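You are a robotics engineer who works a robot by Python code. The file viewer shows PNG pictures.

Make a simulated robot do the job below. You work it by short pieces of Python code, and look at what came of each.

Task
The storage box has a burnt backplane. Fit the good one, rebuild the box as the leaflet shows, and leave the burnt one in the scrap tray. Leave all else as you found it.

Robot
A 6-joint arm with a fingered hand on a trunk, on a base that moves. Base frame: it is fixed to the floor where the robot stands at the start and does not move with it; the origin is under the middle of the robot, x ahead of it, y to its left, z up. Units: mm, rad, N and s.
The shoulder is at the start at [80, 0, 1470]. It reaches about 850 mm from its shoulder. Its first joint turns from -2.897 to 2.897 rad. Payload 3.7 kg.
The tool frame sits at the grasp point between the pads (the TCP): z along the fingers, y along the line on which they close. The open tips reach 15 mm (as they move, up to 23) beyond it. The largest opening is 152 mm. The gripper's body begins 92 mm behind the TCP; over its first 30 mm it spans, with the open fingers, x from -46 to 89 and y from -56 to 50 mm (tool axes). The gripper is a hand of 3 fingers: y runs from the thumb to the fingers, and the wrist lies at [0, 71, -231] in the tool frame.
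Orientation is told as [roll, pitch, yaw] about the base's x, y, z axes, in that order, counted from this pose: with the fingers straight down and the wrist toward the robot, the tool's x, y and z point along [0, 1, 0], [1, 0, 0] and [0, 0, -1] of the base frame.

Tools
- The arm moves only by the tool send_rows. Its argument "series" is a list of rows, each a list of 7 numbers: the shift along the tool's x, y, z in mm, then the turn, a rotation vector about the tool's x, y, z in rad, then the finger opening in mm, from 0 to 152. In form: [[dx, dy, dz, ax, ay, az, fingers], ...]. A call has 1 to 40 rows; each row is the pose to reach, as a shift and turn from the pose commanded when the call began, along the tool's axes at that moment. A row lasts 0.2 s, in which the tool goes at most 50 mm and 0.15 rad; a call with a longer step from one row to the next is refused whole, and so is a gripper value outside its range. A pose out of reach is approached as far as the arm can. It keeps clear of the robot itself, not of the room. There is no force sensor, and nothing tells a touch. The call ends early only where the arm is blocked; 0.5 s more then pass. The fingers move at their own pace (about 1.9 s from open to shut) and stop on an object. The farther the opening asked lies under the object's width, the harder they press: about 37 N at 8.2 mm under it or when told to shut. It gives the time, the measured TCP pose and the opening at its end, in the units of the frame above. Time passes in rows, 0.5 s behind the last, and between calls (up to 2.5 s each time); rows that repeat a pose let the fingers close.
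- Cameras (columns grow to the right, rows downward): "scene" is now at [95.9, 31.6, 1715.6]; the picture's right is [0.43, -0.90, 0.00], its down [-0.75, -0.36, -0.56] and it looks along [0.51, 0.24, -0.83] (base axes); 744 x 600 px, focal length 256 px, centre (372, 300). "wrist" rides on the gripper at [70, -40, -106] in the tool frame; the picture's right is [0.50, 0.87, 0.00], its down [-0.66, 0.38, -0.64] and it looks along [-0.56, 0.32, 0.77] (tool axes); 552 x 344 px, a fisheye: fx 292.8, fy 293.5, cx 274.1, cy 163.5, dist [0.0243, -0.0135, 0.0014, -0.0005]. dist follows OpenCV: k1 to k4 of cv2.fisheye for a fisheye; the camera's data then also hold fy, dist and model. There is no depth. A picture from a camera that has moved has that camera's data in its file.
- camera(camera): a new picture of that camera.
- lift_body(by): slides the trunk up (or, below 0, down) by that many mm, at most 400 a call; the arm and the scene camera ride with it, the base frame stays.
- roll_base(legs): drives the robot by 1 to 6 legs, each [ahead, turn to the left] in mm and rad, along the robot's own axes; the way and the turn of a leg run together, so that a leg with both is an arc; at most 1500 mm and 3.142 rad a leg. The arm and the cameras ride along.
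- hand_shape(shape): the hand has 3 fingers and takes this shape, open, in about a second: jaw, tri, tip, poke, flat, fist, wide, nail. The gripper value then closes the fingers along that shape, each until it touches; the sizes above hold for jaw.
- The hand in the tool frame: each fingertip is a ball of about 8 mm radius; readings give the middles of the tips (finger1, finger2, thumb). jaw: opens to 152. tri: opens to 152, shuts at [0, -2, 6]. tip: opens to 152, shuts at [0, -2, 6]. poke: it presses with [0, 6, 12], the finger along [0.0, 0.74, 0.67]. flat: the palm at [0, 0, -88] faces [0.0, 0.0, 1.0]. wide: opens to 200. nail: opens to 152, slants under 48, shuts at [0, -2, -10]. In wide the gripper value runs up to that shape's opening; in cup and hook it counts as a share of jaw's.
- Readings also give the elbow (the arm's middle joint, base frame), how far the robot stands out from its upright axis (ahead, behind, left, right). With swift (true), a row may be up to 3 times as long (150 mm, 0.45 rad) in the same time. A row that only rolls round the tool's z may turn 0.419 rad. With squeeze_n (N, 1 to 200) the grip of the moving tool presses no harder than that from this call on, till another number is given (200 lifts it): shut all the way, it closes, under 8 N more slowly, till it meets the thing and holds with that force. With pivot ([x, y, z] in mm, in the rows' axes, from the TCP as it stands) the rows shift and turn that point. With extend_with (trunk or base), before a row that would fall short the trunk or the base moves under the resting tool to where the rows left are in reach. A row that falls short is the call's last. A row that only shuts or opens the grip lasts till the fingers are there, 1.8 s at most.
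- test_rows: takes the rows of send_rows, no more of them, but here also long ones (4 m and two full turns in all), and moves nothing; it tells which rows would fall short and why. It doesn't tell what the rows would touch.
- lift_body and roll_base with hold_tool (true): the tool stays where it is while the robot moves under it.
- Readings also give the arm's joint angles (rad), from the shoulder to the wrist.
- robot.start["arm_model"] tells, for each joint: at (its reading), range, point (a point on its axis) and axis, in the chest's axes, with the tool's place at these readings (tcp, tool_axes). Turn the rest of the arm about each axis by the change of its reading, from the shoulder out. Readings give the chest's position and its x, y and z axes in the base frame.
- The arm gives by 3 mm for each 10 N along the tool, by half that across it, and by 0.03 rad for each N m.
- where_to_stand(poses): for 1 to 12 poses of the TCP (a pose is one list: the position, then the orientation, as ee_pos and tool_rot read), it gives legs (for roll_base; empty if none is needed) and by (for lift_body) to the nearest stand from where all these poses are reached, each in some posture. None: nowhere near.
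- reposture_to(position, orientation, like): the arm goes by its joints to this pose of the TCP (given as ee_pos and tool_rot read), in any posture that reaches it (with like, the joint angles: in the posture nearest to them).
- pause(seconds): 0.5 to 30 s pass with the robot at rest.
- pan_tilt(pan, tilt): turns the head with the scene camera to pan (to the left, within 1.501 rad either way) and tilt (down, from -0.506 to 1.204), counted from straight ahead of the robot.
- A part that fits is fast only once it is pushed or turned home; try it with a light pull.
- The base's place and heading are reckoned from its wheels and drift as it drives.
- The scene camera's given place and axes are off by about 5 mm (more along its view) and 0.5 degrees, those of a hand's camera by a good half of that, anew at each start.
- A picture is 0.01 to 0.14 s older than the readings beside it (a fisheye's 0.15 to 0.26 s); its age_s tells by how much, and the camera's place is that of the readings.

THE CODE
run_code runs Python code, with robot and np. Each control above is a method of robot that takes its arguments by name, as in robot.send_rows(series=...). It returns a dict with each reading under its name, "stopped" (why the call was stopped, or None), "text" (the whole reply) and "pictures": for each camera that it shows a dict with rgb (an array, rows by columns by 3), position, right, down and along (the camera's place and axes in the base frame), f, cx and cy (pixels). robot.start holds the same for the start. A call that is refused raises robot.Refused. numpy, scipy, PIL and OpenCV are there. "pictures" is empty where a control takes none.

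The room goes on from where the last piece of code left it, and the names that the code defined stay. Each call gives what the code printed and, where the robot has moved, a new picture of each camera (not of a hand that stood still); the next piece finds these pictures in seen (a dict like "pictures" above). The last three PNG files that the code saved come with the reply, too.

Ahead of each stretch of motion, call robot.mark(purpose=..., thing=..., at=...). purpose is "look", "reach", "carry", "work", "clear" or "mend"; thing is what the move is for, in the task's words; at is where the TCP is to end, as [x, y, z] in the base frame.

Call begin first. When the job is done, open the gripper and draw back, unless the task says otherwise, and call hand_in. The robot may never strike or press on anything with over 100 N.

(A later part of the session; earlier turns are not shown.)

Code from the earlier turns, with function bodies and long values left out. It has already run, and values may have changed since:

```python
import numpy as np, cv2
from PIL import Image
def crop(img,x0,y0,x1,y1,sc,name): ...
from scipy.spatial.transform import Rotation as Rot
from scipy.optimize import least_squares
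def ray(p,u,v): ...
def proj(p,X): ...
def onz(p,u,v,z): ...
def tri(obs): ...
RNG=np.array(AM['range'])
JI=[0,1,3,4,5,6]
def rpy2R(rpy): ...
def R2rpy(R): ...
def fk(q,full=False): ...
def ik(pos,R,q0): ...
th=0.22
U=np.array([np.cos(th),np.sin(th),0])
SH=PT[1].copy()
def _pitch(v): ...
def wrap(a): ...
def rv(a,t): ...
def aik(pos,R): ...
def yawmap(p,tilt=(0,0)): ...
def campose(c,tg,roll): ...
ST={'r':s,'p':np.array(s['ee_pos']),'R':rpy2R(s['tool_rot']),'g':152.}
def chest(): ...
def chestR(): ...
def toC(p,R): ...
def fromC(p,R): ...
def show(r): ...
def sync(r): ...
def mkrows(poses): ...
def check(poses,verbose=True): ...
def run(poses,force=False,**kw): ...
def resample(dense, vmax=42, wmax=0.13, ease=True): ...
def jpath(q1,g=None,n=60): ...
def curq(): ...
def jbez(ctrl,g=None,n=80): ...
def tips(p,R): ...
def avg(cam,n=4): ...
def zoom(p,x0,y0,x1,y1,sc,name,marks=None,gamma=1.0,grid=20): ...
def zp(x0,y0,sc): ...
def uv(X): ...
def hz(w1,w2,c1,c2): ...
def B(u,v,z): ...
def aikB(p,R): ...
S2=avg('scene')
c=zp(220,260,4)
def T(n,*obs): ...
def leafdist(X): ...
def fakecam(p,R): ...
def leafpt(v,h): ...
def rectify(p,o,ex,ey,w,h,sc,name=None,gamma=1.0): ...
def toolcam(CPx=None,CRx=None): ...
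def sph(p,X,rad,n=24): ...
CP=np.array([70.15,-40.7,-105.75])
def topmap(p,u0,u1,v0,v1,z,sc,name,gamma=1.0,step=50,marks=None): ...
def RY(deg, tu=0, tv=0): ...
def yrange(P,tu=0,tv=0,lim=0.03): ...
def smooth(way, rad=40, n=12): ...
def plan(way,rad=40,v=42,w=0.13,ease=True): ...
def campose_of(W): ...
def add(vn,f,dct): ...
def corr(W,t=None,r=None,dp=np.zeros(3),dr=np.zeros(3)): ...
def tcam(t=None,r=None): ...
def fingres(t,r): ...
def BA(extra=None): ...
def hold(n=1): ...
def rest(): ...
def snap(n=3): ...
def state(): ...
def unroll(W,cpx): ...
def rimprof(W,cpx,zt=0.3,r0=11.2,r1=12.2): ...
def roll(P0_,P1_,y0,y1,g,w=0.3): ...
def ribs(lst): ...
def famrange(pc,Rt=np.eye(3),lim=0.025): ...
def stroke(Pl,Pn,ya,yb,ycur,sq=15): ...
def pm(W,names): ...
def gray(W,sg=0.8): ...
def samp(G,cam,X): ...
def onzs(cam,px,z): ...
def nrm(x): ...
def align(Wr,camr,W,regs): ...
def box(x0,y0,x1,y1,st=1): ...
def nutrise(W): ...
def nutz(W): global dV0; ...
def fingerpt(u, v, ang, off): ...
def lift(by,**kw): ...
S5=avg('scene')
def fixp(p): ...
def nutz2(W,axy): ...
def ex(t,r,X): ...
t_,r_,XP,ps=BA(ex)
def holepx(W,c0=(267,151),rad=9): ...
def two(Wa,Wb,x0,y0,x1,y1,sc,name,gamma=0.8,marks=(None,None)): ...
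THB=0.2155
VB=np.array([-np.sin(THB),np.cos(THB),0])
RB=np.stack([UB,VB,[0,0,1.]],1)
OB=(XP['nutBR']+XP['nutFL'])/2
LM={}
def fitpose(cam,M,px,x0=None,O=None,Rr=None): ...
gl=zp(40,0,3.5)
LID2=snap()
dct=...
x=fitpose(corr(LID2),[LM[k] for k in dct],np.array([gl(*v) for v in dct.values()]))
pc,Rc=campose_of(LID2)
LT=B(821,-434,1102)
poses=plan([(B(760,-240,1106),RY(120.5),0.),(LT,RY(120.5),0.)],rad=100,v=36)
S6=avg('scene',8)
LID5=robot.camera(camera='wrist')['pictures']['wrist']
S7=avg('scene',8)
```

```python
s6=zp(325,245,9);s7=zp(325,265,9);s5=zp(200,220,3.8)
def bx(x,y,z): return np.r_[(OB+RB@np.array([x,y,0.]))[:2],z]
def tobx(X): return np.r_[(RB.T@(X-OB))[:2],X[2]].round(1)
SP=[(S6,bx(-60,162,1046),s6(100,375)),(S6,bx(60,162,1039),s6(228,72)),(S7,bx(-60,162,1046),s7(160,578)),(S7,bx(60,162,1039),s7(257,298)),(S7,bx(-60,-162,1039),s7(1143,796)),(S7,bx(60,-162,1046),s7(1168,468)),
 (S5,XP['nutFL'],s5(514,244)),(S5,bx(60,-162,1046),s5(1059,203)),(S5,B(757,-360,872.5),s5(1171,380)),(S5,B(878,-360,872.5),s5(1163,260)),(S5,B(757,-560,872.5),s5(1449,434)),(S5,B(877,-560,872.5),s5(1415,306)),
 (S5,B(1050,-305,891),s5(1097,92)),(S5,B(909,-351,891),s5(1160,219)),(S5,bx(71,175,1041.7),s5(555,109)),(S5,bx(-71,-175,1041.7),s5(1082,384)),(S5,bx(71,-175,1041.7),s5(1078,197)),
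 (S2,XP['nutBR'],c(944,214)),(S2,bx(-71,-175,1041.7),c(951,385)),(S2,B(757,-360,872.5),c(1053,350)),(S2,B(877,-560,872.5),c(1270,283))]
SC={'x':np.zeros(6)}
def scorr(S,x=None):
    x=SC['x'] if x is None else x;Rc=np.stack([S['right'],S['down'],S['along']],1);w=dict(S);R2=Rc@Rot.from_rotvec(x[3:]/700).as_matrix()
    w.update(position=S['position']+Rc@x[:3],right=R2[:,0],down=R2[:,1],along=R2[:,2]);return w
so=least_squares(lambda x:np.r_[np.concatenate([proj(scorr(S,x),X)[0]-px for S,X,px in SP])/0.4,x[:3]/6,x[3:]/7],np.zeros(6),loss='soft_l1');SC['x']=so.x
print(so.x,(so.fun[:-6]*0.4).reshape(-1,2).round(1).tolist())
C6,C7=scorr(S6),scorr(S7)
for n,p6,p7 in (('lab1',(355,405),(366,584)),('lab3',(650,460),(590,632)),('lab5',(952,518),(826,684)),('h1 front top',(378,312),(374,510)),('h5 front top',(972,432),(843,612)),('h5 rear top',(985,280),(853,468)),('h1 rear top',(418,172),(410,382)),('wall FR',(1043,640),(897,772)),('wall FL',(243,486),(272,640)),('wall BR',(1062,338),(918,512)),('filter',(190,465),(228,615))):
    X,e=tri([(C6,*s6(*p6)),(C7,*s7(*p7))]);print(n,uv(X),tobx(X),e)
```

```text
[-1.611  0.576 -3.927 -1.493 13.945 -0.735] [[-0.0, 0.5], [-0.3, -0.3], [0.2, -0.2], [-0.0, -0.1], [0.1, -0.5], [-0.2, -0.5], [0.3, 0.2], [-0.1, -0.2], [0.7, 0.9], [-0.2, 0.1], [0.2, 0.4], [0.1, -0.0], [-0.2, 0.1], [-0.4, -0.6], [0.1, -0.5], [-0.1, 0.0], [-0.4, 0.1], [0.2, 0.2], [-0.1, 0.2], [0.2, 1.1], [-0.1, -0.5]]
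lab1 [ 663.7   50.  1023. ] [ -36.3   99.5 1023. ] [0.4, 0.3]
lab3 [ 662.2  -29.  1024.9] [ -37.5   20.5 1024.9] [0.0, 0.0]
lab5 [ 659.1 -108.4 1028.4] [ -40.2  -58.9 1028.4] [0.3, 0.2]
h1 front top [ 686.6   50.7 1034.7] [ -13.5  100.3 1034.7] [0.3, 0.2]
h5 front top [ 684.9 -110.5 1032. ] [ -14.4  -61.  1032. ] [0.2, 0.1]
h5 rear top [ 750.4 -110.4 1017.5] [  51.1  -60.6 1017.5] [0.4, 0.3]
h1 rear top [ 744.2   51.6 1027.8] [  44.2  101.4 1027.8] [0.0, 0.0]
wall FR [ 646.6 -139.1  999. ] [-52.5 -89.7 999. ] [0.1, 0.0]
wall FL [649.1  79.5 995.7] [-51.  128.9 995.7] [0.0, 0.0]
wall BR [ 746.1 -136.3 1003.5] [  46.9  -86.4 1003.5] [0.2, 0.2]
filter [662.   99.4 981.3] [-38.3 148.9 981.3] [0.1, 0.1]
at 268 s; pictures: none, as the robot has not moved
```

```python
def marg(P,R,sh,zs=1478.):
    # sh: shoulder (U,V); heading left at 0
    pc=P-B(sh[0],sh[1],zs)+SH*np.array([1,1,0])
    so=aik(pc,R)
    if not so: return -1
    q,m=so[0];return min(m,(q[3]-0.035)*1.0-0.15)
DV=[50.4,10.4,-29.6,-69.6,-109.6];HV=[-308,-363,-418,-473,-528]
def evalst(sh,yaw,tu,tv=0,ztop=1170):
    R=RY(yaw,tu,tv)
    mb=min(marg(B(708,v,z),R,sh) for v in (DV[0],DV[2],DV[4]) for z in (1035,1100,ztop))
    mh=min(max(min(marg(B(657,v,z),R,sh,zs) for z in (1020,1070)) for zs in (1478,)) for v in (HV[0],HV[4]))
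    mh2=min(max(min(marg(B(657,v,z),R,sh,zs) for z in (1020,1070)) for zs in (1478,1420,1370)) for v in (HV[0],HV[4]))
    return round(mb,2),round(mh,2),round(mh2,2)
for tu in (0,8,12,16,20,25):
    best=[]
    for us in range(130,331,20):
        for vs in range(-200,201,25):
            e=evalst((us,vs),90,tu);best.append((min(e[0],e[2]),us,vs,e))
    best.sort(reverse=True);print(tu,best[:3],'now',evalst((293,-65),90,tu))
```

```text
0 [(np.float64(-0.13), 190, -100, (np.float64(-0.13), -1, np.float64(0.29))), (np.float64(-0.19), 210, -125, (np.float64(-0.19), np.float64(0.21), np.float64(0.21))), (np.float64(-0.2), 210, -75, (np.float64(-0.2), -1, np.float64(0.3)))] now (np.float64(-0.38), np.float64(0.22), np.float64(0.22))
8 [(np.float64(-0.06), 170, -75, (np.float64(-0.06), -1, np.float64(0.14))), (np.float64(-0.06), 170, -100, (np.float64(-0.06), -1, np.float64(0.37))), (np.float64(-0.06), 170, -125, (np.float64(-0.06), -1, np.float64(0.33)))] now (np.float64(-0.33), np.float64(0.28), np.float64(0.28))
12 [(np.float64(0.01), 150, -100, (np.float64(0.01), -1, np.float64(0.44))), (np.float64(0.01), 150, -125, (np.float64(0.01), -1, np.float64(0.39))), (np.float64(-0.05), 170, -75, (np.float64(-0.05), -1, np.float64(0.44)))] now (np.float64(-0.31), np.float64(0.33), np.float64(0.33))
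16 [(np.float64(0.09), 130, -100, (np.float64(0.09), -1, np.float64(0.38))), (np.float64(0.02), 150, -75, (np.float64(0.02), -1, np.float64(0.37))), (np.float64(0.02), 150, -100, (np.float64(0.02), -1, np.float64(0.47)))] now (np.float64(-0.27), np.float64(0.37), np.float64(0.37))
20 [(np.float64(0.1), 130, -75, (np.float64(0.1), -1, np.float64(0.26))), (np.float64(0.1), 130, -100, (np.float64(0.1), -1, np.float64(0.54))), (np.float64(0.1), 130, -125, (np.float64(0.1), -1, np.float64(0.5)))] now (np.float64(-0.24), np.float64(0.43), np.float64(0.43))
25 [(np.float64(0.12), 130, -75, (np.float64(0.12), -1, np.float64(0.5))), (np.float64(0.12), 130, -100, (np.float64(0.12), -1, np.float64(0.6))), (np.float64(0.12), 130, -125, (np.float64(0.12), np.float64(0.41), np.float64(0.56)))] now (np.float64(-0.19), np.float64(0.5), np.float64(0.5))
at 268 s; pictures: none, as the robot has not moved
```

```python
def mq(P,R):
    so=aikB(P,R)
    if not so: return None
    q,m=so[0];return round(m,2),int(np.argmin(np.minimum(q-RNG[:,0],RNG[:,1]-q)[JI]))
for tu,tv in ((0,0),(5,0),(8,0),(0,-4),(0,4),(8,-4)):
    print(tu,tv,[[mq(B(712,v+4.5,z),RY(210,tu,tv)) for z in (1035,1120,1165)] for v in (DV[0],DV[2],DV[4])])
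    print('     holders',[[mq(B(661,v+4.5,z),RY(210,tu,tv)) for z in (1015,1060,1165)] for v in (HV[0],HV[2],HV[4])])
```

```text
0 0 [[(np.float64(0.11), 5), (np.float64(0.06), 5), (np.float64(0.03), 5)], [(np.float64(0.29), 5), (np.float64(0.2), 5), (np.float64(0.09), 4)], [(np.float64(0.45), 4), (np.float64(0.19), 4), (np.float64(0.06), 4)]]
     holders [[(np.float64(0.33), 4), (np.float64(0.21), 4), (np.float64(-0.04), 4)], [(np.float64(0.37), 4), (np.float64(0.26), 4), (np.float64(0.03), 4)], [None, None, (np.float64(0.25), 4)]]
5 0 [[(np.float64(0.13), 5), (np.float64(0.08), 5), (np.float64(0.05), 5)], [(np.float64(0.32), 5), (np.float64(0.22), 5), (np.float64(0.15), 4)], [(np.float64(0.5), 5), (np.float64(0.25), 4), (np.float64(0.12), 4)]]
     holders [[(np.float64(0.37), 4), (np.float64(0.25), 4), (np.float64(0.01), 4)], [(np.float64(0.39), 4), (np.float64(0.28), 4), (np.float64(0.07), 4)], [None, (np.float64(0.38), 2), (np.float64(0.24), 4)]]
8 0 [[(np.float64(0.13), 5), (np.float64(0.09), 5), (np.float64(0.06), 5)], [(np.float64(0.33), 5), (np.float64(0.24), 5), (np.float64(0.18), 5)], [(np.float64(0.53), 5), (np.float64(0.3), 4), (np.float64(0.16), 4)]]
     holders [[(np.float64(0.4), 4), (np.float64(0.28), 4), (np.float64(0.04), 4)], [(np.float64(0.4), 4), (np.float64(0.3), 4), (np.float64(0.09), 4)], [None, (np.float64(0.49), 2), (np.float64(0.25), 4)]]
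0 -4 [[(np.float64(0.11), 5), (np.float64(0.08), 5), (np.float64(0.06), 5)], [(np.float64(0.29), 5), (np.float64(0.22), 5), (np.float64(0.07), 4)], [(np.float64(0.46), 4), (np.float64(0.18), 4), (np.float64(0.04), 4)]]
     holders [[(np.float64(0.35), 4), (np.float64(0.22), 4), (np.float64(-0.05), 4)], [(np.float64(0.39), 4), (np.float64(0.27), 4), (np.float64(0.03), 4)], [None, (np.float64(0.51), 4), (np.float64(0.23), 4)]]
0 4 [[(np.float64(0.12), 5), (np.float64(0.04), 5), (np.float64(-0.0), 5)], [(np.float64(0.29), 5), (np.float64(0.18), 5), (np.float64(0.11), 4)], [(np.float64(0.45), 4), (np.float64(0.2), 4), (np.float64(0.07), 4)]]
     holders [[(np.float64(0.31), 4), (np.float64(0.2), 4), (np.float64(-0.03), 4)], [(np.float64(0.37), 4), (np.float64(0.25), 4), (np.float64(0.04), 4)], [None, None, (np.float64(0.31), 4)]]
8 -4 [[(np.float64(0.12), 5), (np.float64(0.1), 5), (np.float64(0.09), 5)], [(np.float64(0.32), 5), (np.float64(0.25), 5), (np.float64(0.18), 4)], [(np.float64(0.52), 5), (np.float64(0.29), 4), (np.float64(0.14), 4)]]
     holders [[(np.float64(0.42), 4), (np.float64(0.3), 4), (np.float64(0.04), 4)], [(np.float64(0.43), 4), (np.float64(0.32), 4), (np.float64(0.1), 4)], [(np.float64(0.41), 2), (np.float64(0.48), 4), (np.float64(0.24), 4)]]
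at 268 s; pictures: none, as the robot has not moved
```

```python
PRE=B(712,-105,1090);q1=aikB(PRE,RY(210))[0][0];q0=curq();print(q0,q1)
qa=q0+(q1-q0)*0.33;qb=q0+(q1-q0)*0.67
qa[[1,3]]=[0.75,1.45];qb[[1,3]]=[0.42,2.0]
dense=jbez([qa,qb,q1],g=44.,n=160);poses=resample(dense,vmax=48,wmax=0.145);check(poses)
def handpts(p,R,g=44):
    r_=8+g/2;out=[]
    for a_ in (30,150,270):
        e=np.array([np.cos(np.radians(a_)),np.sin(np.radians(a_)),0])
        for rr,zz in ((r_,6),(r_+14,-12),(r_*0.35+48,-43)): out.append(p+R@(e*rr+[0,0,zz]))
    out.append(p+R@CP);return np.array(out)
for p,R,g in poses[::3]:
    H=handpts(p,R,g);print(uv(p),'minz',round(H[:,2].min()),'maxU',round((H@U).max()),'leaf',round(min(leafdist(h) for h in H)))
print(robot.test_rows(series=mkrows(poses[:40]))['text'])
```

```text
[ 0.332  1.102  0.     0.518 -0.36  -1.012 -2.562] [-0.02   0.355  0.     1.949  0.447 -1.727  2.618]
rows 39 margin 0.28 max dq 0.15 bad [] q end [-0.02  0.35  0.    1.95  0.45 -1.73  2.62]
[ 827.5 -429.7 1105.5] minz 1098 maxU 857 leaf 95
[ 875.9 -397.6 1123.6] minz 1109 maxU 903 leaf 58
[ 919.6 -366.5 1155.7] minz 1137 maxU 945 leaf 37
[ 948.5 -342.1 1195.4] minz 1179 maxU 971 leaf 36
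[ 960.2 -326.1 1234.7] minz 1194 maxU 976 leaf 42
[ 955.6 -318.  1264.8] minz 1210 maxU 965 leaf 56
[ 938.2 -314.9 1278.4] minz 1221 maxU 952 leaf 74
[ 912.3 -311.4 1271.8] minz 1217 maxU 929 leaf 91
[ 881.4 -301.  1245.8] minz 1207 maxU 898 leaf 106
[ 846.9 -278.  1206. ] minz 1186 maxU 863 leaf 118
[ 809.1 -240.  1161.5] minz 1144 maxU 828 leaf 132
[ 768.3 -188.3 1122. ] minz 1106 maxU 812 leaf 149
[ 726.7 -127.9 1095.5] minz 1086 maxU 792 leaf 172
would fall short: row 24, 25, 26, 27, 28, 29, 30, 31, 32, 33, 34, 35, 36, 37, 38, 39 (row 24: joint 6 at its end (1 is at the shoulder); short by 6.0 mm and 2.443 rad; another posture of the arm reaches the last pose; with extend_with the robot looks for a place from which the rows are in reach)
fingertips at the last pose, as now bent (base frame): [[725.0, 21.0, 1082.0], [685.0, 63.0, 1082.0], [743.0, 77.0, 1082.0]]
at 268 s; pictures: scene, wrist
```

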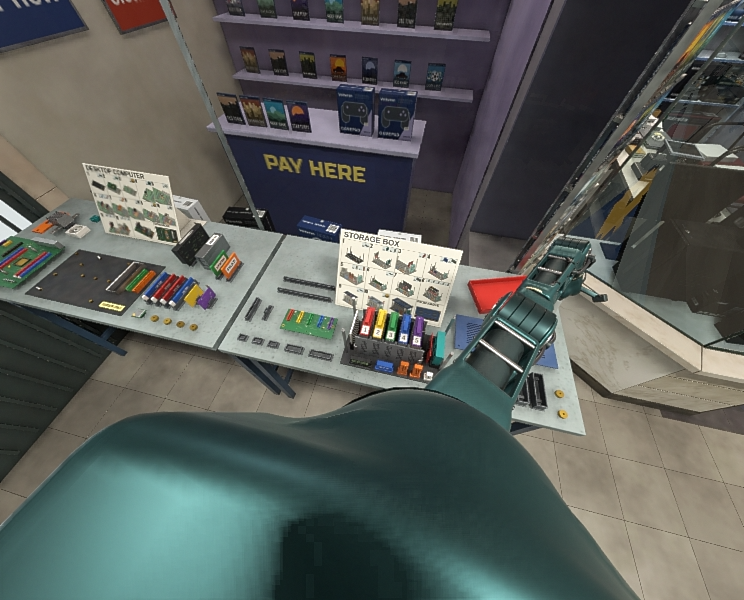

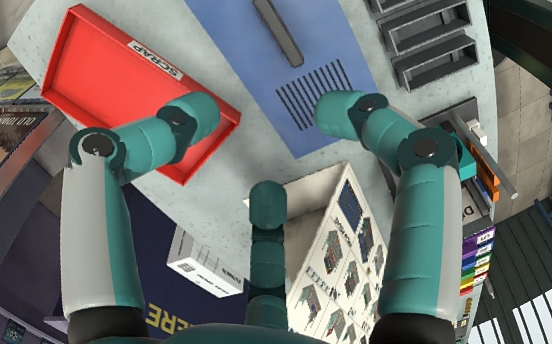

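```python
def mkrows(poses):
    p0,R_=ST['p'],ST['R'];out=[];prev=np.zeros(3)
    for p,R,g in poses:
        v=Rot.from_matrix(R_.T@R).as_rotvec();n=np.linalg.norm(v)
        if n>1e-6:
            v2=v*(1-2*np.pi/n)
            if np.linalg.norm(v2-prev)<np.linalg.norm(v-prev): v=v2
        prev=v;out.append(list(map(float,np.r_[R_.T@(p-p0),v,g])))
    return out
rows=np.array(mkrows(poses));print(np.linalg.norm(np.diff(rows[:,3:6],axis=0),axis=1).round(2))
print(robot.test_rows(series=rows.tolist())['text'])
```

```text
[0.11 0.14 0.14 0.14 0.14 0.14 0.14 0.14 0.14 0.14 0.14 0.14 0.14 0.14 0.15 0.15 0.15 0.15 0.15 0.15 0.16 0.16 0.16 0.17 0.17 0.18 0.19 0.2  0.21 0.22 0.24
 0.26 0.28 0.3  0.33 0.36 0.29 0.14]
every row is in reach
fingertips at the last pose, as now bent (base frame): [[725.0, 21.0, 1082.0], [685.0, 63.0, 1082.0], [743.0, 77.0, 1082.0]]
at 268 s; pictures: scene, wrist
```

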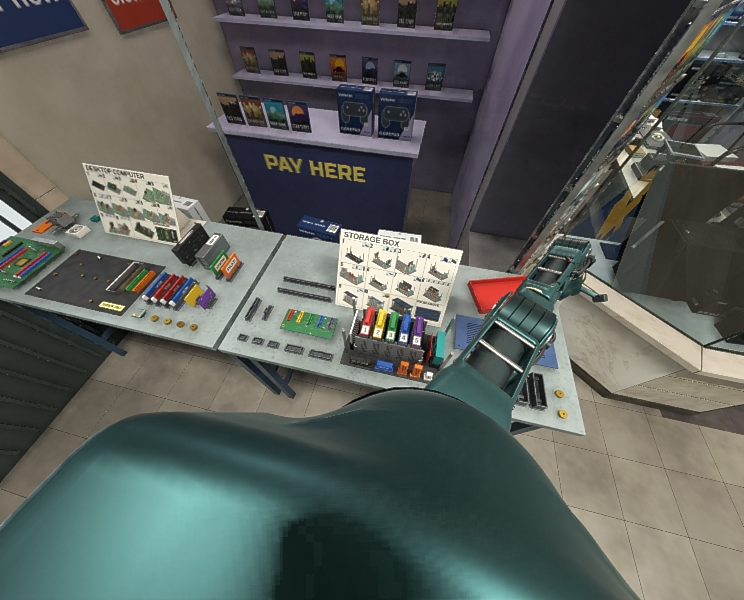

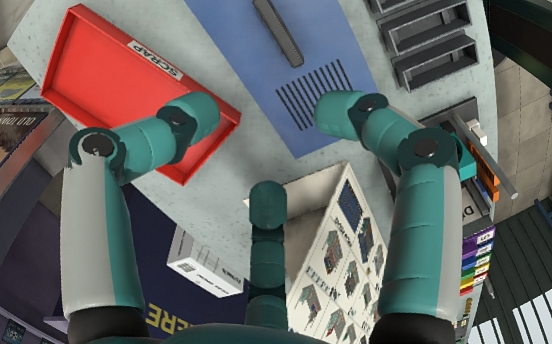

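```python
robot.mark(purpose='reach',thing='drive 5',at=[float(x) for x in B(712,-105,1035)])
try:
    run(poses)
except robot.Refused as e:
    print(e);run(poses[:20]);run(poses[20:])
rest();state();D0=snap(5)
zoom(D0,60,0,500,300,3.3,'a.png',gamma=.75)
```

```text
rows 39 margin 0.28 max dq 0.15 bad [] q end [-0.02  0.35  0.    1.95  0.45 -1.73  2.62]
{'stopped': None, 't': 276.0, 'ee_pos': [716.7, 53.6, 1087.9], 'tool_rot': [-0.001, -0.001, -2.397], 'finger_gap': 45.3, 'joint angles': [-0.019, 0.351, 0.0, 1.951, 0.449, -1.728, 2.618], 'robot x, y, heading': [216.9, -1.4, -0.003], 'chest position': [216.5, -0.7, 1479.4]}
meas-cmd [-1.   0.6 -2.1] [0.    0.001 0.001]
tcp [ 711.  -104.2 1087.9] cmd [ 712.  -104.9 1090. ] rot err [-0.001  0.001  0.001] gap 45.3 [[26.6, 15.7, 5.9], [-26.6, 16.1, 6.2], [0.0, -31.4, 6.2]]
at 276 s; pictures: scene, wrist, a.png
```

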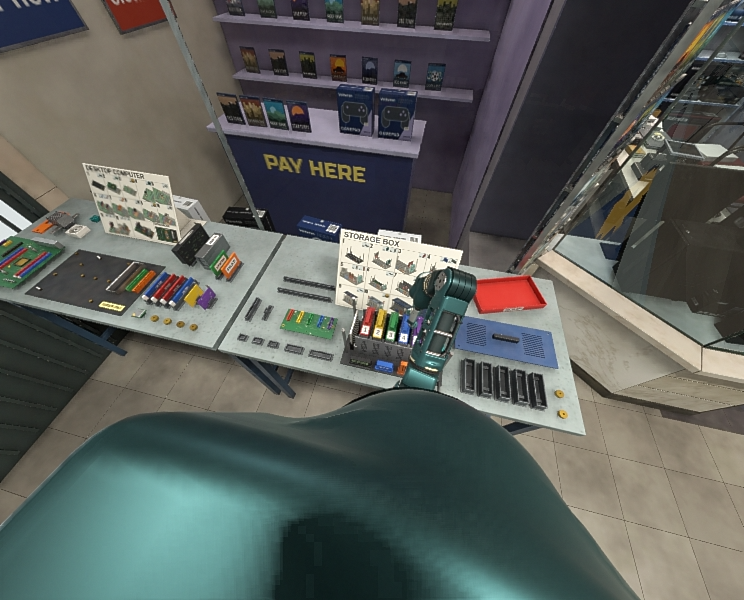

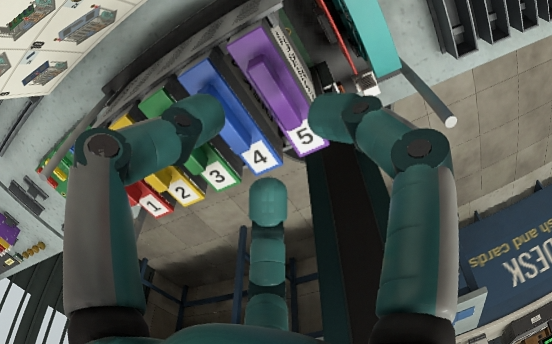

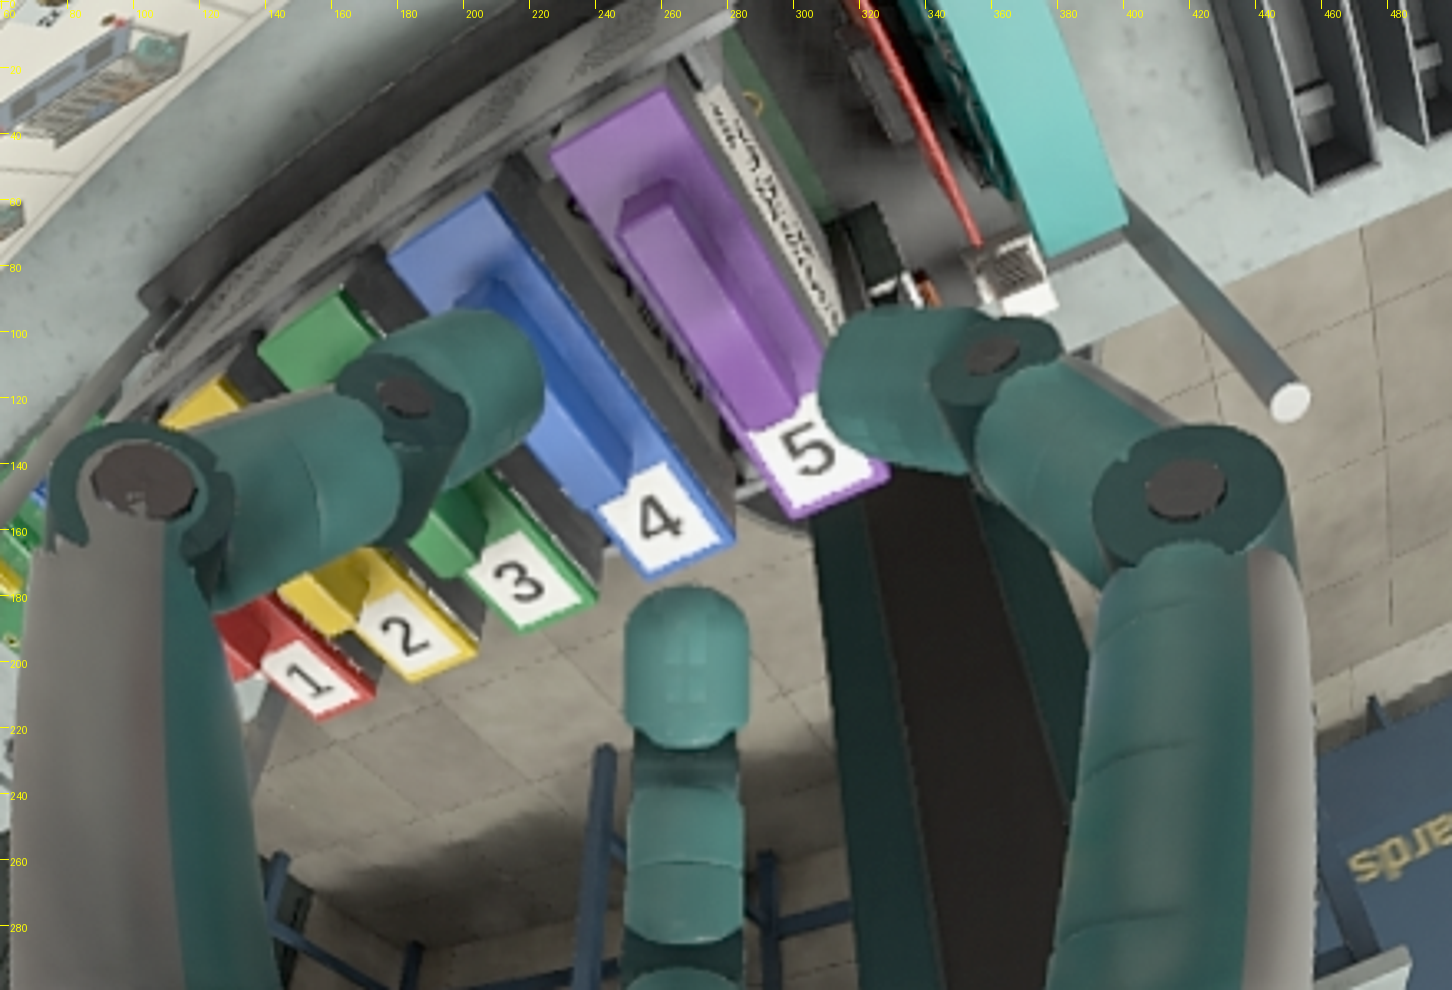

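```python
gd=zp(60,0,3.3);CD0=corr(D0)
for n,pw,p6,p7 in (('lab1',(310,680),(355,405),(366,584)),('lab3',(520,580),(650,460),(590,632)),('lab5',(808,452),(952,518),(826,684)),('h5 front top',(771,423),(972,432),(843,612)),('h1 front',(238,655),(378,312),(374,510))):
    X,e=tri([(CD0,*gd(*pw)),(C6,*s6(*p6)),(C7,*s7(*p7))]);print(n,tobx(X),e)
for z in (1012,1016,1020):
    print(z,[tobx(onz(CD0,*gd(*x),z))[:2] for x in ((551,153),(664,88),(891,476),(795,519),(488,192),(389,258),(735,541),(648,580),(376,695),(318,721))])
for z in (1030,1034,1038):
    print(z,[tobx(onz(CD0,*gd(*x),z))[:2] for x in ((617,228),(665,200),(795,415),(749,433))])
print('handle foot',[tobx(onz(CD0,*gd(*x),1016))[:2] for x in ((624,203),(673,178),(815,392))],'post',tobx(onz(CD0,*gd(1290,401),1039)))
```

```text
lab1 [ -34.3  100.1 1019.8] [0.2, 0.4, 0.4]
lab3 [ -33.9   20.8 1019.2] [0.6, 0.2, 0.2]
lab5 [ -34.6  -59.3 1019.5] [1.9, 0.3, 0.5]
h5 front top [ -15.2  -59.8 1033.7] [2.9, 0.2, 0.5]
h1 front [ -10.2  101.1 1029.9] [0.2, 0.3, 0.3]
1012 [array([ 49.1, -44.8]), array([ 49. , -70.3]), array([-54.9, -70.5]), array([-55.4, -44.7]), array([ 49.1, -29.5]), array([48.9, -2.9]), array([-54.3, -28.7]), array([-54.8,  -3. ]), array([-54.3,  94.3]), array([-54.7, 121.7])]
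1016 [array([ 49.8, -46. ]), array([ 49.7, -71. ]), array([-51.9, -71.1]), array([-52.4, -45.9]), array([ 49.8, -31. ]), array([49.6, -5.1]), array([-51.3, -30.2]), array([-51.8,  -5.1]), array([-51.3,  90.1]), array([-51.7, 116.9])]
1020 [array([ 50.6, -47.2]), array([ 50.4, -71.6]), array([-48.9, -71.8]), array([-49.4, -47.1]), array([ 50.6, -32.6]), array([50.4, -7.2]), array([-48.3, -31.8]), array([-48.8,  -7.2]), array([-48.3,  85.9]), array([-48.7, 112. ])]
1030 [array([ 34.2, -52.5]), array([ 34.5, -62.8]), array([-17.7, -62.2]), array([-17., -52.])]
1034 [array([ 35.4, -53.7]), array([ 35.6, -63.7]), array([-15.3, -63.1]), array([-14.6, -53.1])]
1038 [array([ 36.5, -54.8]), array([ 36.8, -64.6]), array([-12.8, -64. ]), array([-12.2, -54.3])]
handle foot [array([ 33.9, -52.5]), array([ 33.5, -63.3]), array([-23. , -65.5])] post [ -58.3 -159.9 1039. ]
at 276 s; pictures: none, as the robot has not moved
```

```python
def RBY(deg,tu=0,tv=0): return RY(deg+np.degrees(THB-th),tu,tv)
DY={1:100,2:60,3:20,4:-20,5:-60}
def dgrip(k,z=1036.): return bx(6,DY[k]+4.2,z)
run(plan([(dgrip(5,1056),RBY(210),38.),(dgrip(5),RBY(210),36.)],rad=10,v=16))
rest();state();D1=snap()
run([(ST['p'],ST['R'],11.)]*2,squeeze_n=30);rest();state();D2=snap()
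two(D1,D2,170,50,380,240,3.6,'a.png')
```

```text
rows 6 margin 0.292 max dq 0.04 bad [] q end [-0.01  0.26  0.    1.86  0.44 -1.57  2.54]
{'stopped': None, 't': 277.8, 'ee_pos': [709.7, 51.0, 1036.6], 'tool_rot': [0.001, 0.0, -2.405], 'finger_gap': 35.8, 'joint angles': [-0.017, 0.257, 0.0, 1.868, 0.44, -1.564, 2.543], 'robot x, y, heading': [216.9, -1.4, -0.003], 'chest position': [215.5, -0.3, 1477.7]}
meas-cmd [-1.6  0.   0.6] [-0.001 -0.001 -0.003]
tcp [ 703.6 -105.  1036.2] cmd [ 705.3 -105.5 1036. ] rot err [ 0.001 -0.    -0.002] gap 36.2 [[23.1, 13.4, 6.8], [-22.8, 12.7, 5.9], [-0.1, -26.7, 7.0]]
rows 2 margin 0.444 max dq 0.01 bad [] q end [-0.02  0.26  0.    1.86  0.44 -1.56  2.54]
{'stopped': None, 't': 279.4, 'ee_pos': [710.5, 55.4, 1036.3], 'tool_rot': [0.003, 0.002, -2.4], 'finger_gap': 15.4, 'joint angles': [-0.023, 0.257, 0.0, 1.868, 0.44, -1.56, 2.541], 'robot x, y, heading': [216.9, -1.4, -0.003], 'chest position': [215.0, 1.5, 1480.2]}
meas-cmd [-0.8  4.4  0.3] [-0.001 -0.004  0.002]
tcp [ 705.5 -100.8 1036.2] cmd [ 705.3 -105.5 1036. ] rot err [-0.011 -0.006  0.001] gap 15.2 [[18.2, 11.1, 8.0], [-7.9, 4.8, 1.8], [0.0, -8.1, 3.6]]
at 280 s; pictures: scene, wrist, a.png
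```

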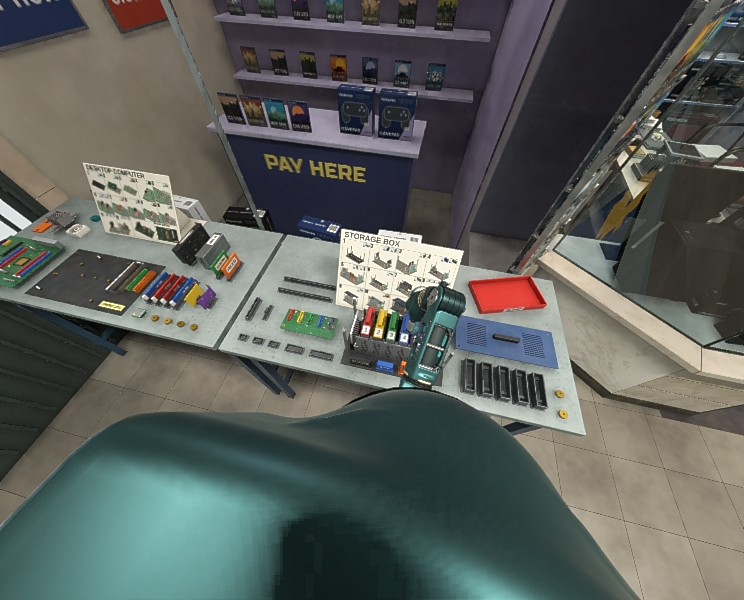

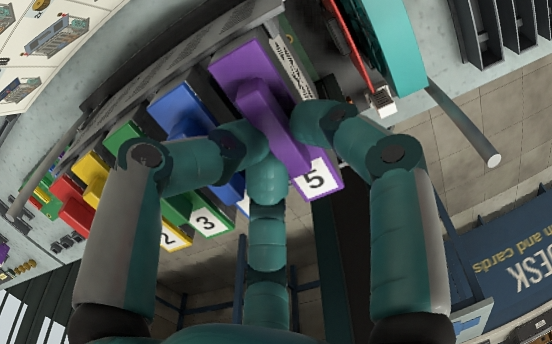

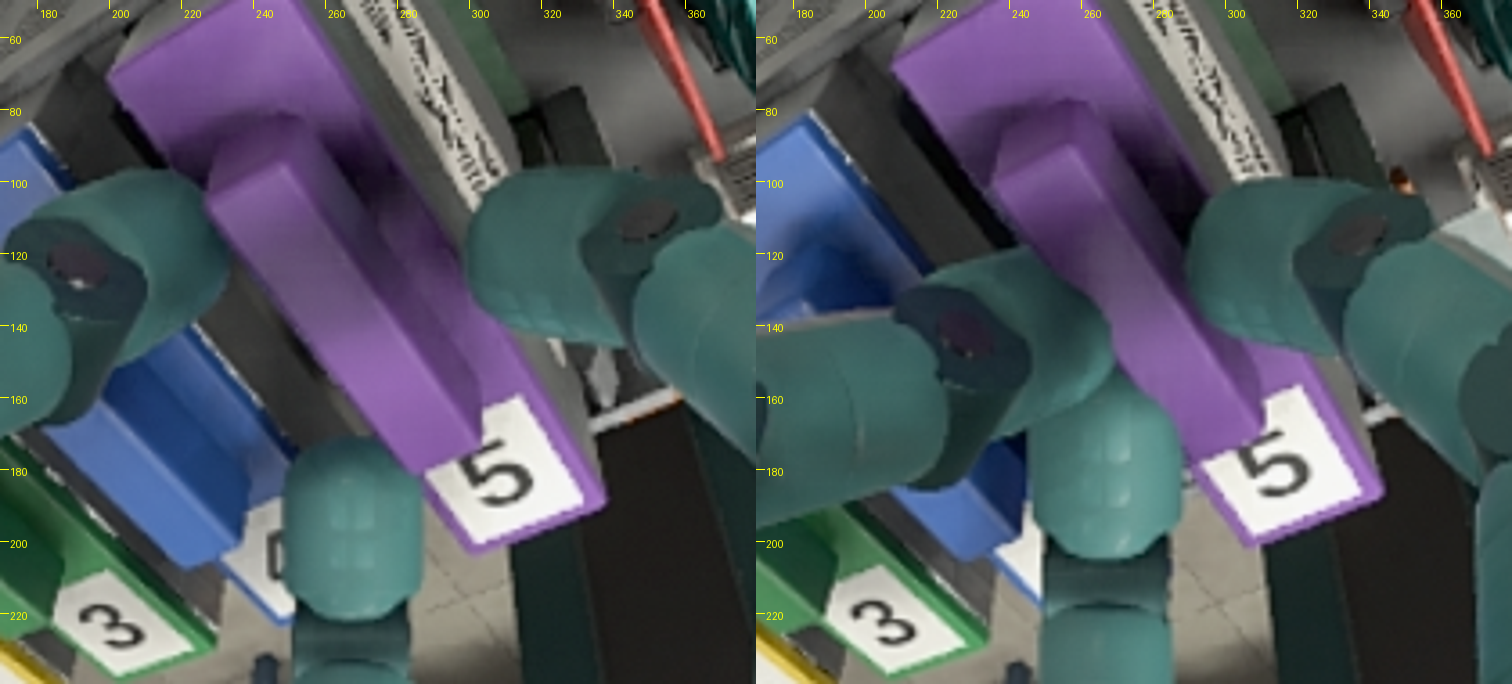

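```python
run([(ST['p']+VB*4.0,ST['R'],11.)]*2,squeeze_n=14);rest();state()
```

```text
rows 2 margin 0.446 max dq 0.01 bad [] q end [-0.02  0.26  0.    1.86  0.44 -1.56  2.54]
{'stopped': None, 't': 280.8, 'ee_pos': [710.4, 55.7, 1036.2], 'tool_rot': [0.014, -0.001, -2.404], 'finger_gap': 15.2, 'joint angles': [-0.035, 0.253, 0.0, 1.873, 0.422, -1.559, 2.55], 'robot x, y, heading': [216.9, -1.4, -0.003], 'chest position': [215.8, -0.2, 1478.2]}
meas-cmd [-0.1  0.8  0.2] [-0.011 -0.009 -0.001]
tcp [ 705.4 -100.7 1036.3] cmd [ 705.3 -101.5 1036. ] rot err [-0.011 -0.009 -0.001] gap 14.2 [[18.2, 11.1, 8.0], [-7.7, 3.4, 2.9], [0.0, -8.1, 3.6]]
at 281 s; pictures: scene, wrist
```

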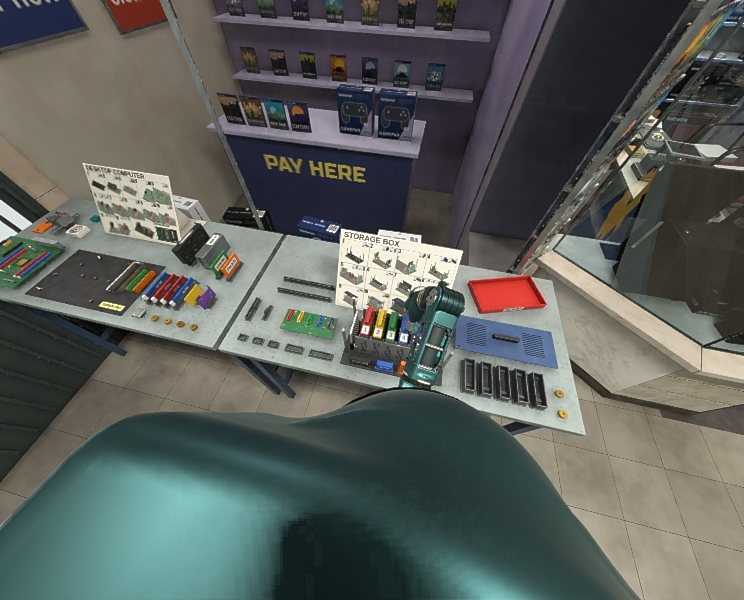

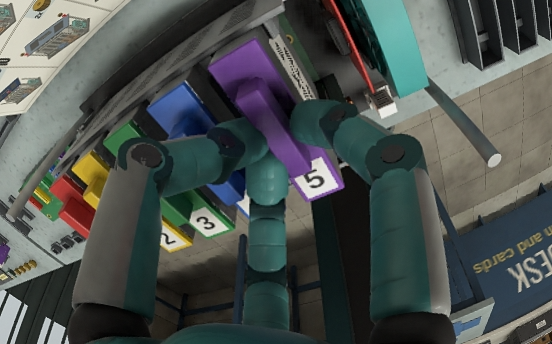

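```python
GT=np.array([8.7*np.cos(np.radians(30)),8.7*np.sin(np.radians(30)),5.0])   # middle of the pinch in the tool frame
def gp(Pg,R): return Pg-R@GT
Pg=ST['p']+ST['R']@GT;print(tobx(Pg))
RD=RBY(210,3,-8)
robot.mark(purpose='work',thing='drive 5',at=[float(x) for x in Pg+[0,0,130]])
poses=[(gp(Pg+[0,0,dz],R),R,0.) for dz,R in ((0,RBY(210,1,-3)),(0,RBY(210,2,-6)),(1,RD),(4,RD),(7,RD),(10,RD),(13,RD))]
run(poses,squeeze_n=30);rest();state();D3=snap()
two(D2,D3,170,20,380,240,3.6,'a.png')
```

```text
[   6.   -60.5 1031. ]
rows 7 margin 0.452 max dq 0.06 bad [] q end [-0.11  0.23  0.    1.96  0.28 -1.55  2.55]
{'stopped': None, 't': 283.2, 'ee_pos': [710.0, 55.1, 1044.6], 'tool_rot': [0.145, -0.028, -2.408], 'finger_gap': 14.8, 'joint angles': [-0.115, 0.223, 0.0, 1.958, 0.276, -1.55, 2.55], 'robot x, y, heading': [216.9, -1.4, -0.003], 'chest position': [218.8, -1.8, 1478.8]}
meas-cmd [-0.1 -0.4 -3.1] [-0.001  0.005 -0.004]
tcp [ 704.4 -101.5 1044.7] cmd [ 705.1 -100.9 1047.7] rot err [-0.001  0.005 -0.004] gap 14.8 [[17.7, 11.1, 8.2], [-6.9, 4.6, 1.6], [-0.2, -5.4, 0.7]]
at 284 s; pictures: scene, wrist, a.png
```

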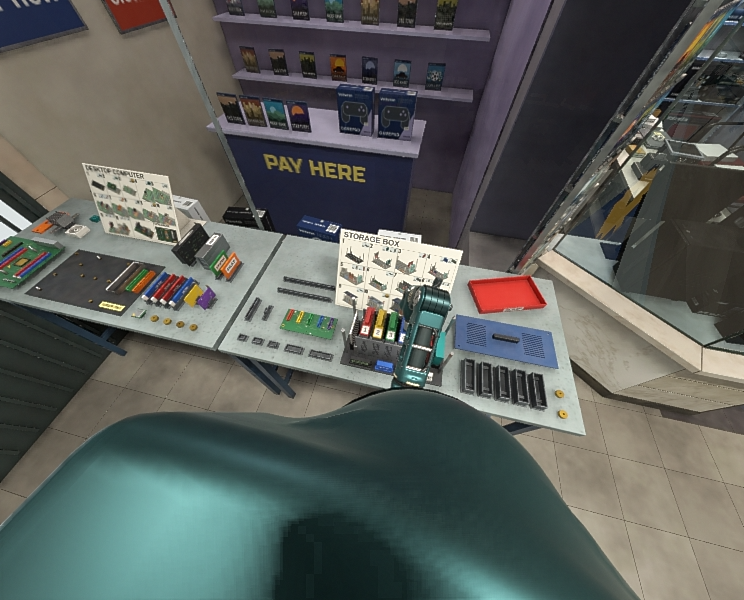

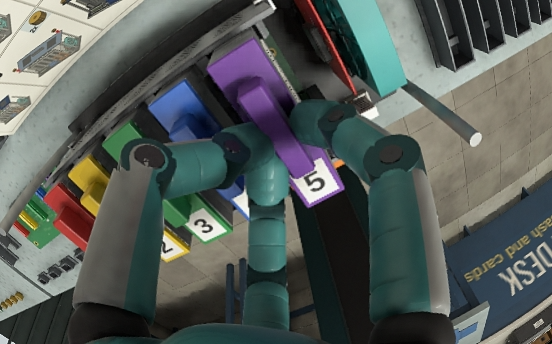

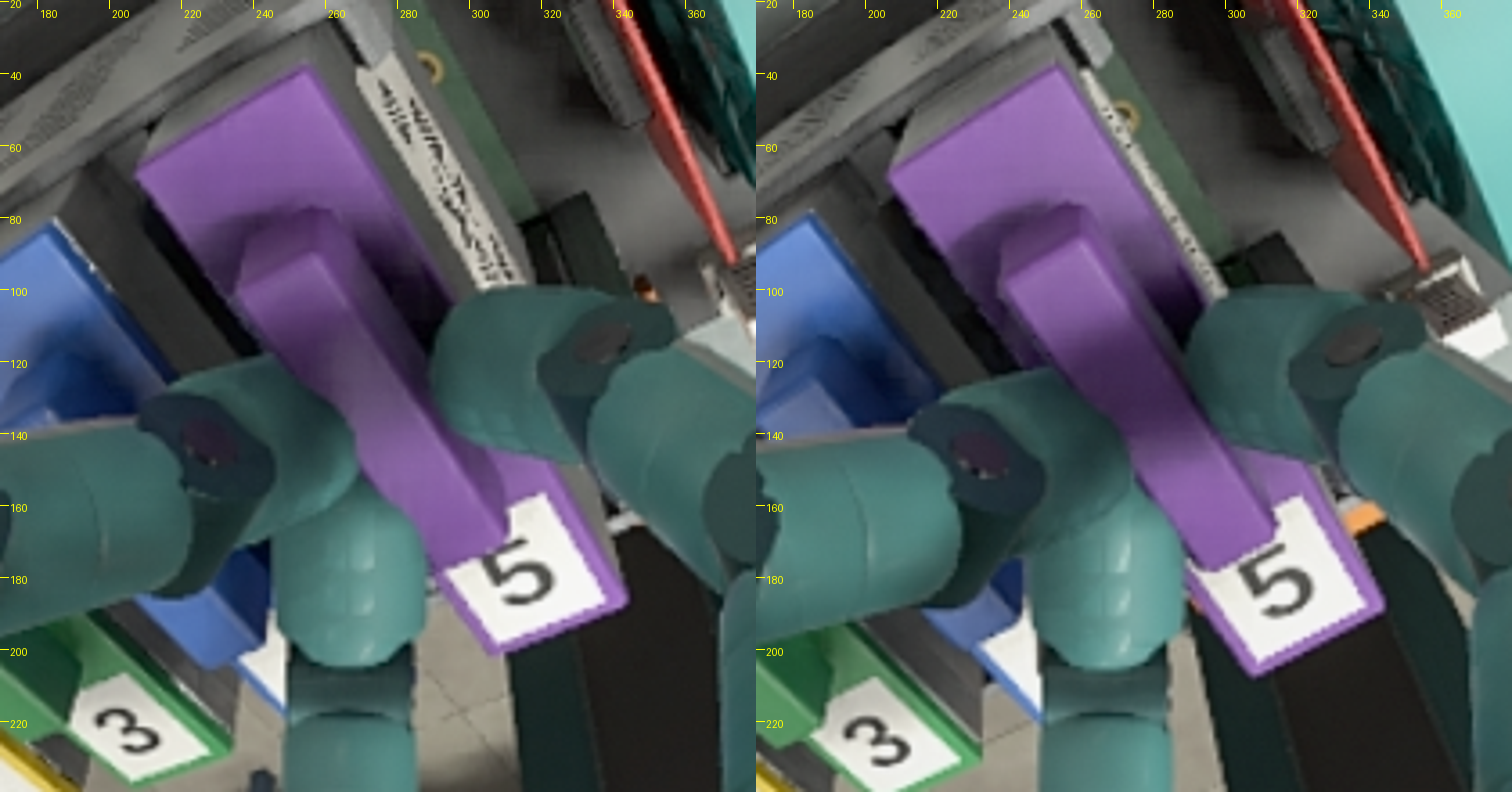

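```python
gt=zp(170,20,3.6)
DM=np.array([[49.5,12.3,0],[49.5,-12.3,0],[-49.5,-12.3,0],[-49.5,12.3,0],[36,5.6,16],[36,-5.6,16],[-14,-5.6,16],[-14,5.6,16]])
for W,px in ((D2,[(136,173),(308,63),(630,603),(495,655),(234,292),(318,246),(507,538),(443,574)]),(D3,[(890-756,178),(1060-756,64),(1385-756,608),(1256-756,677),(999-756,285),(1078-756,232),(1276-756,538),(1212-756,574)])):
    x=fitpose(corr(W),DM,np.array([gt(*v) for v in px]),O=bx(0,-60,1020))
```

```text
shift [2.  0.5 0.8] rot deg [ 0.61 -1.01 -0.27] rms 0.83
shift [ 1.9 -1.7 12.2] rot deg [ 0.33 -1.27  0.26] rms 0.76
at 284 s; pictures: none, as the robot has not moved
```

```python
robot.mark(purpose='carry',thing='drive 5',at=[float(x) for x in B(655,-520,1020)])
Pg=bx(6,-60,1031)
for dz in (130,140,150): print(mq(gp(Pg+[0,0,dz],RD),RD))
run(plan([(gp(Pg+[0,0,138],RD),RD,0.)],v=16),squeeze_n=30);rest();state();D4=snap(5);S8=avg('scene',6)
zoom(D4,150,0,400,230,5,'a.png',gamma=.7)
zoom(S8,360,250,480,380,8,'b.png',gamma=.7)
```

```text
(np.float64(0.05), 4)
(np.float64(0.02), 4)
(np.float64(-0.01), 4)
rows 10 margin 0.025 max dq 0.05 bad [] q end [-0.12  0.47  0.    2.17  0.3  -1.98  2.68]
{'stopped': None, 't': 286.2, 'ee_pos': [710.0, 55.8, 1168.4], 'tool_rot': [0.146, -0.026, -2.407], 'finger_gap': 14.9, 'joint angles': [-0.113, 0.466, 0.0, 2.159, 0.302, -1.972, 2.676], 'robot x, y, heading': [216.9, -1.4, -0.003], 'chest position': [218.6, -1.8, 1478.8]}
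meas-cmd [-0.  -0.1 -4.3] [-0.001  0.003 -0.003]
tcp [ 705.1 -100.7 1168.5] cmd [ 705.1 -100.4 1172.7] rot err [-0.001  0.003 -0.003] gap 14.9 [[17.7, 11.1, 8.2], [-6.9, 4.6, 1.6], [-0.2, -5.4, 0.7]]
at 287 s; pictures: scene, wrist, a.png, b.png
```

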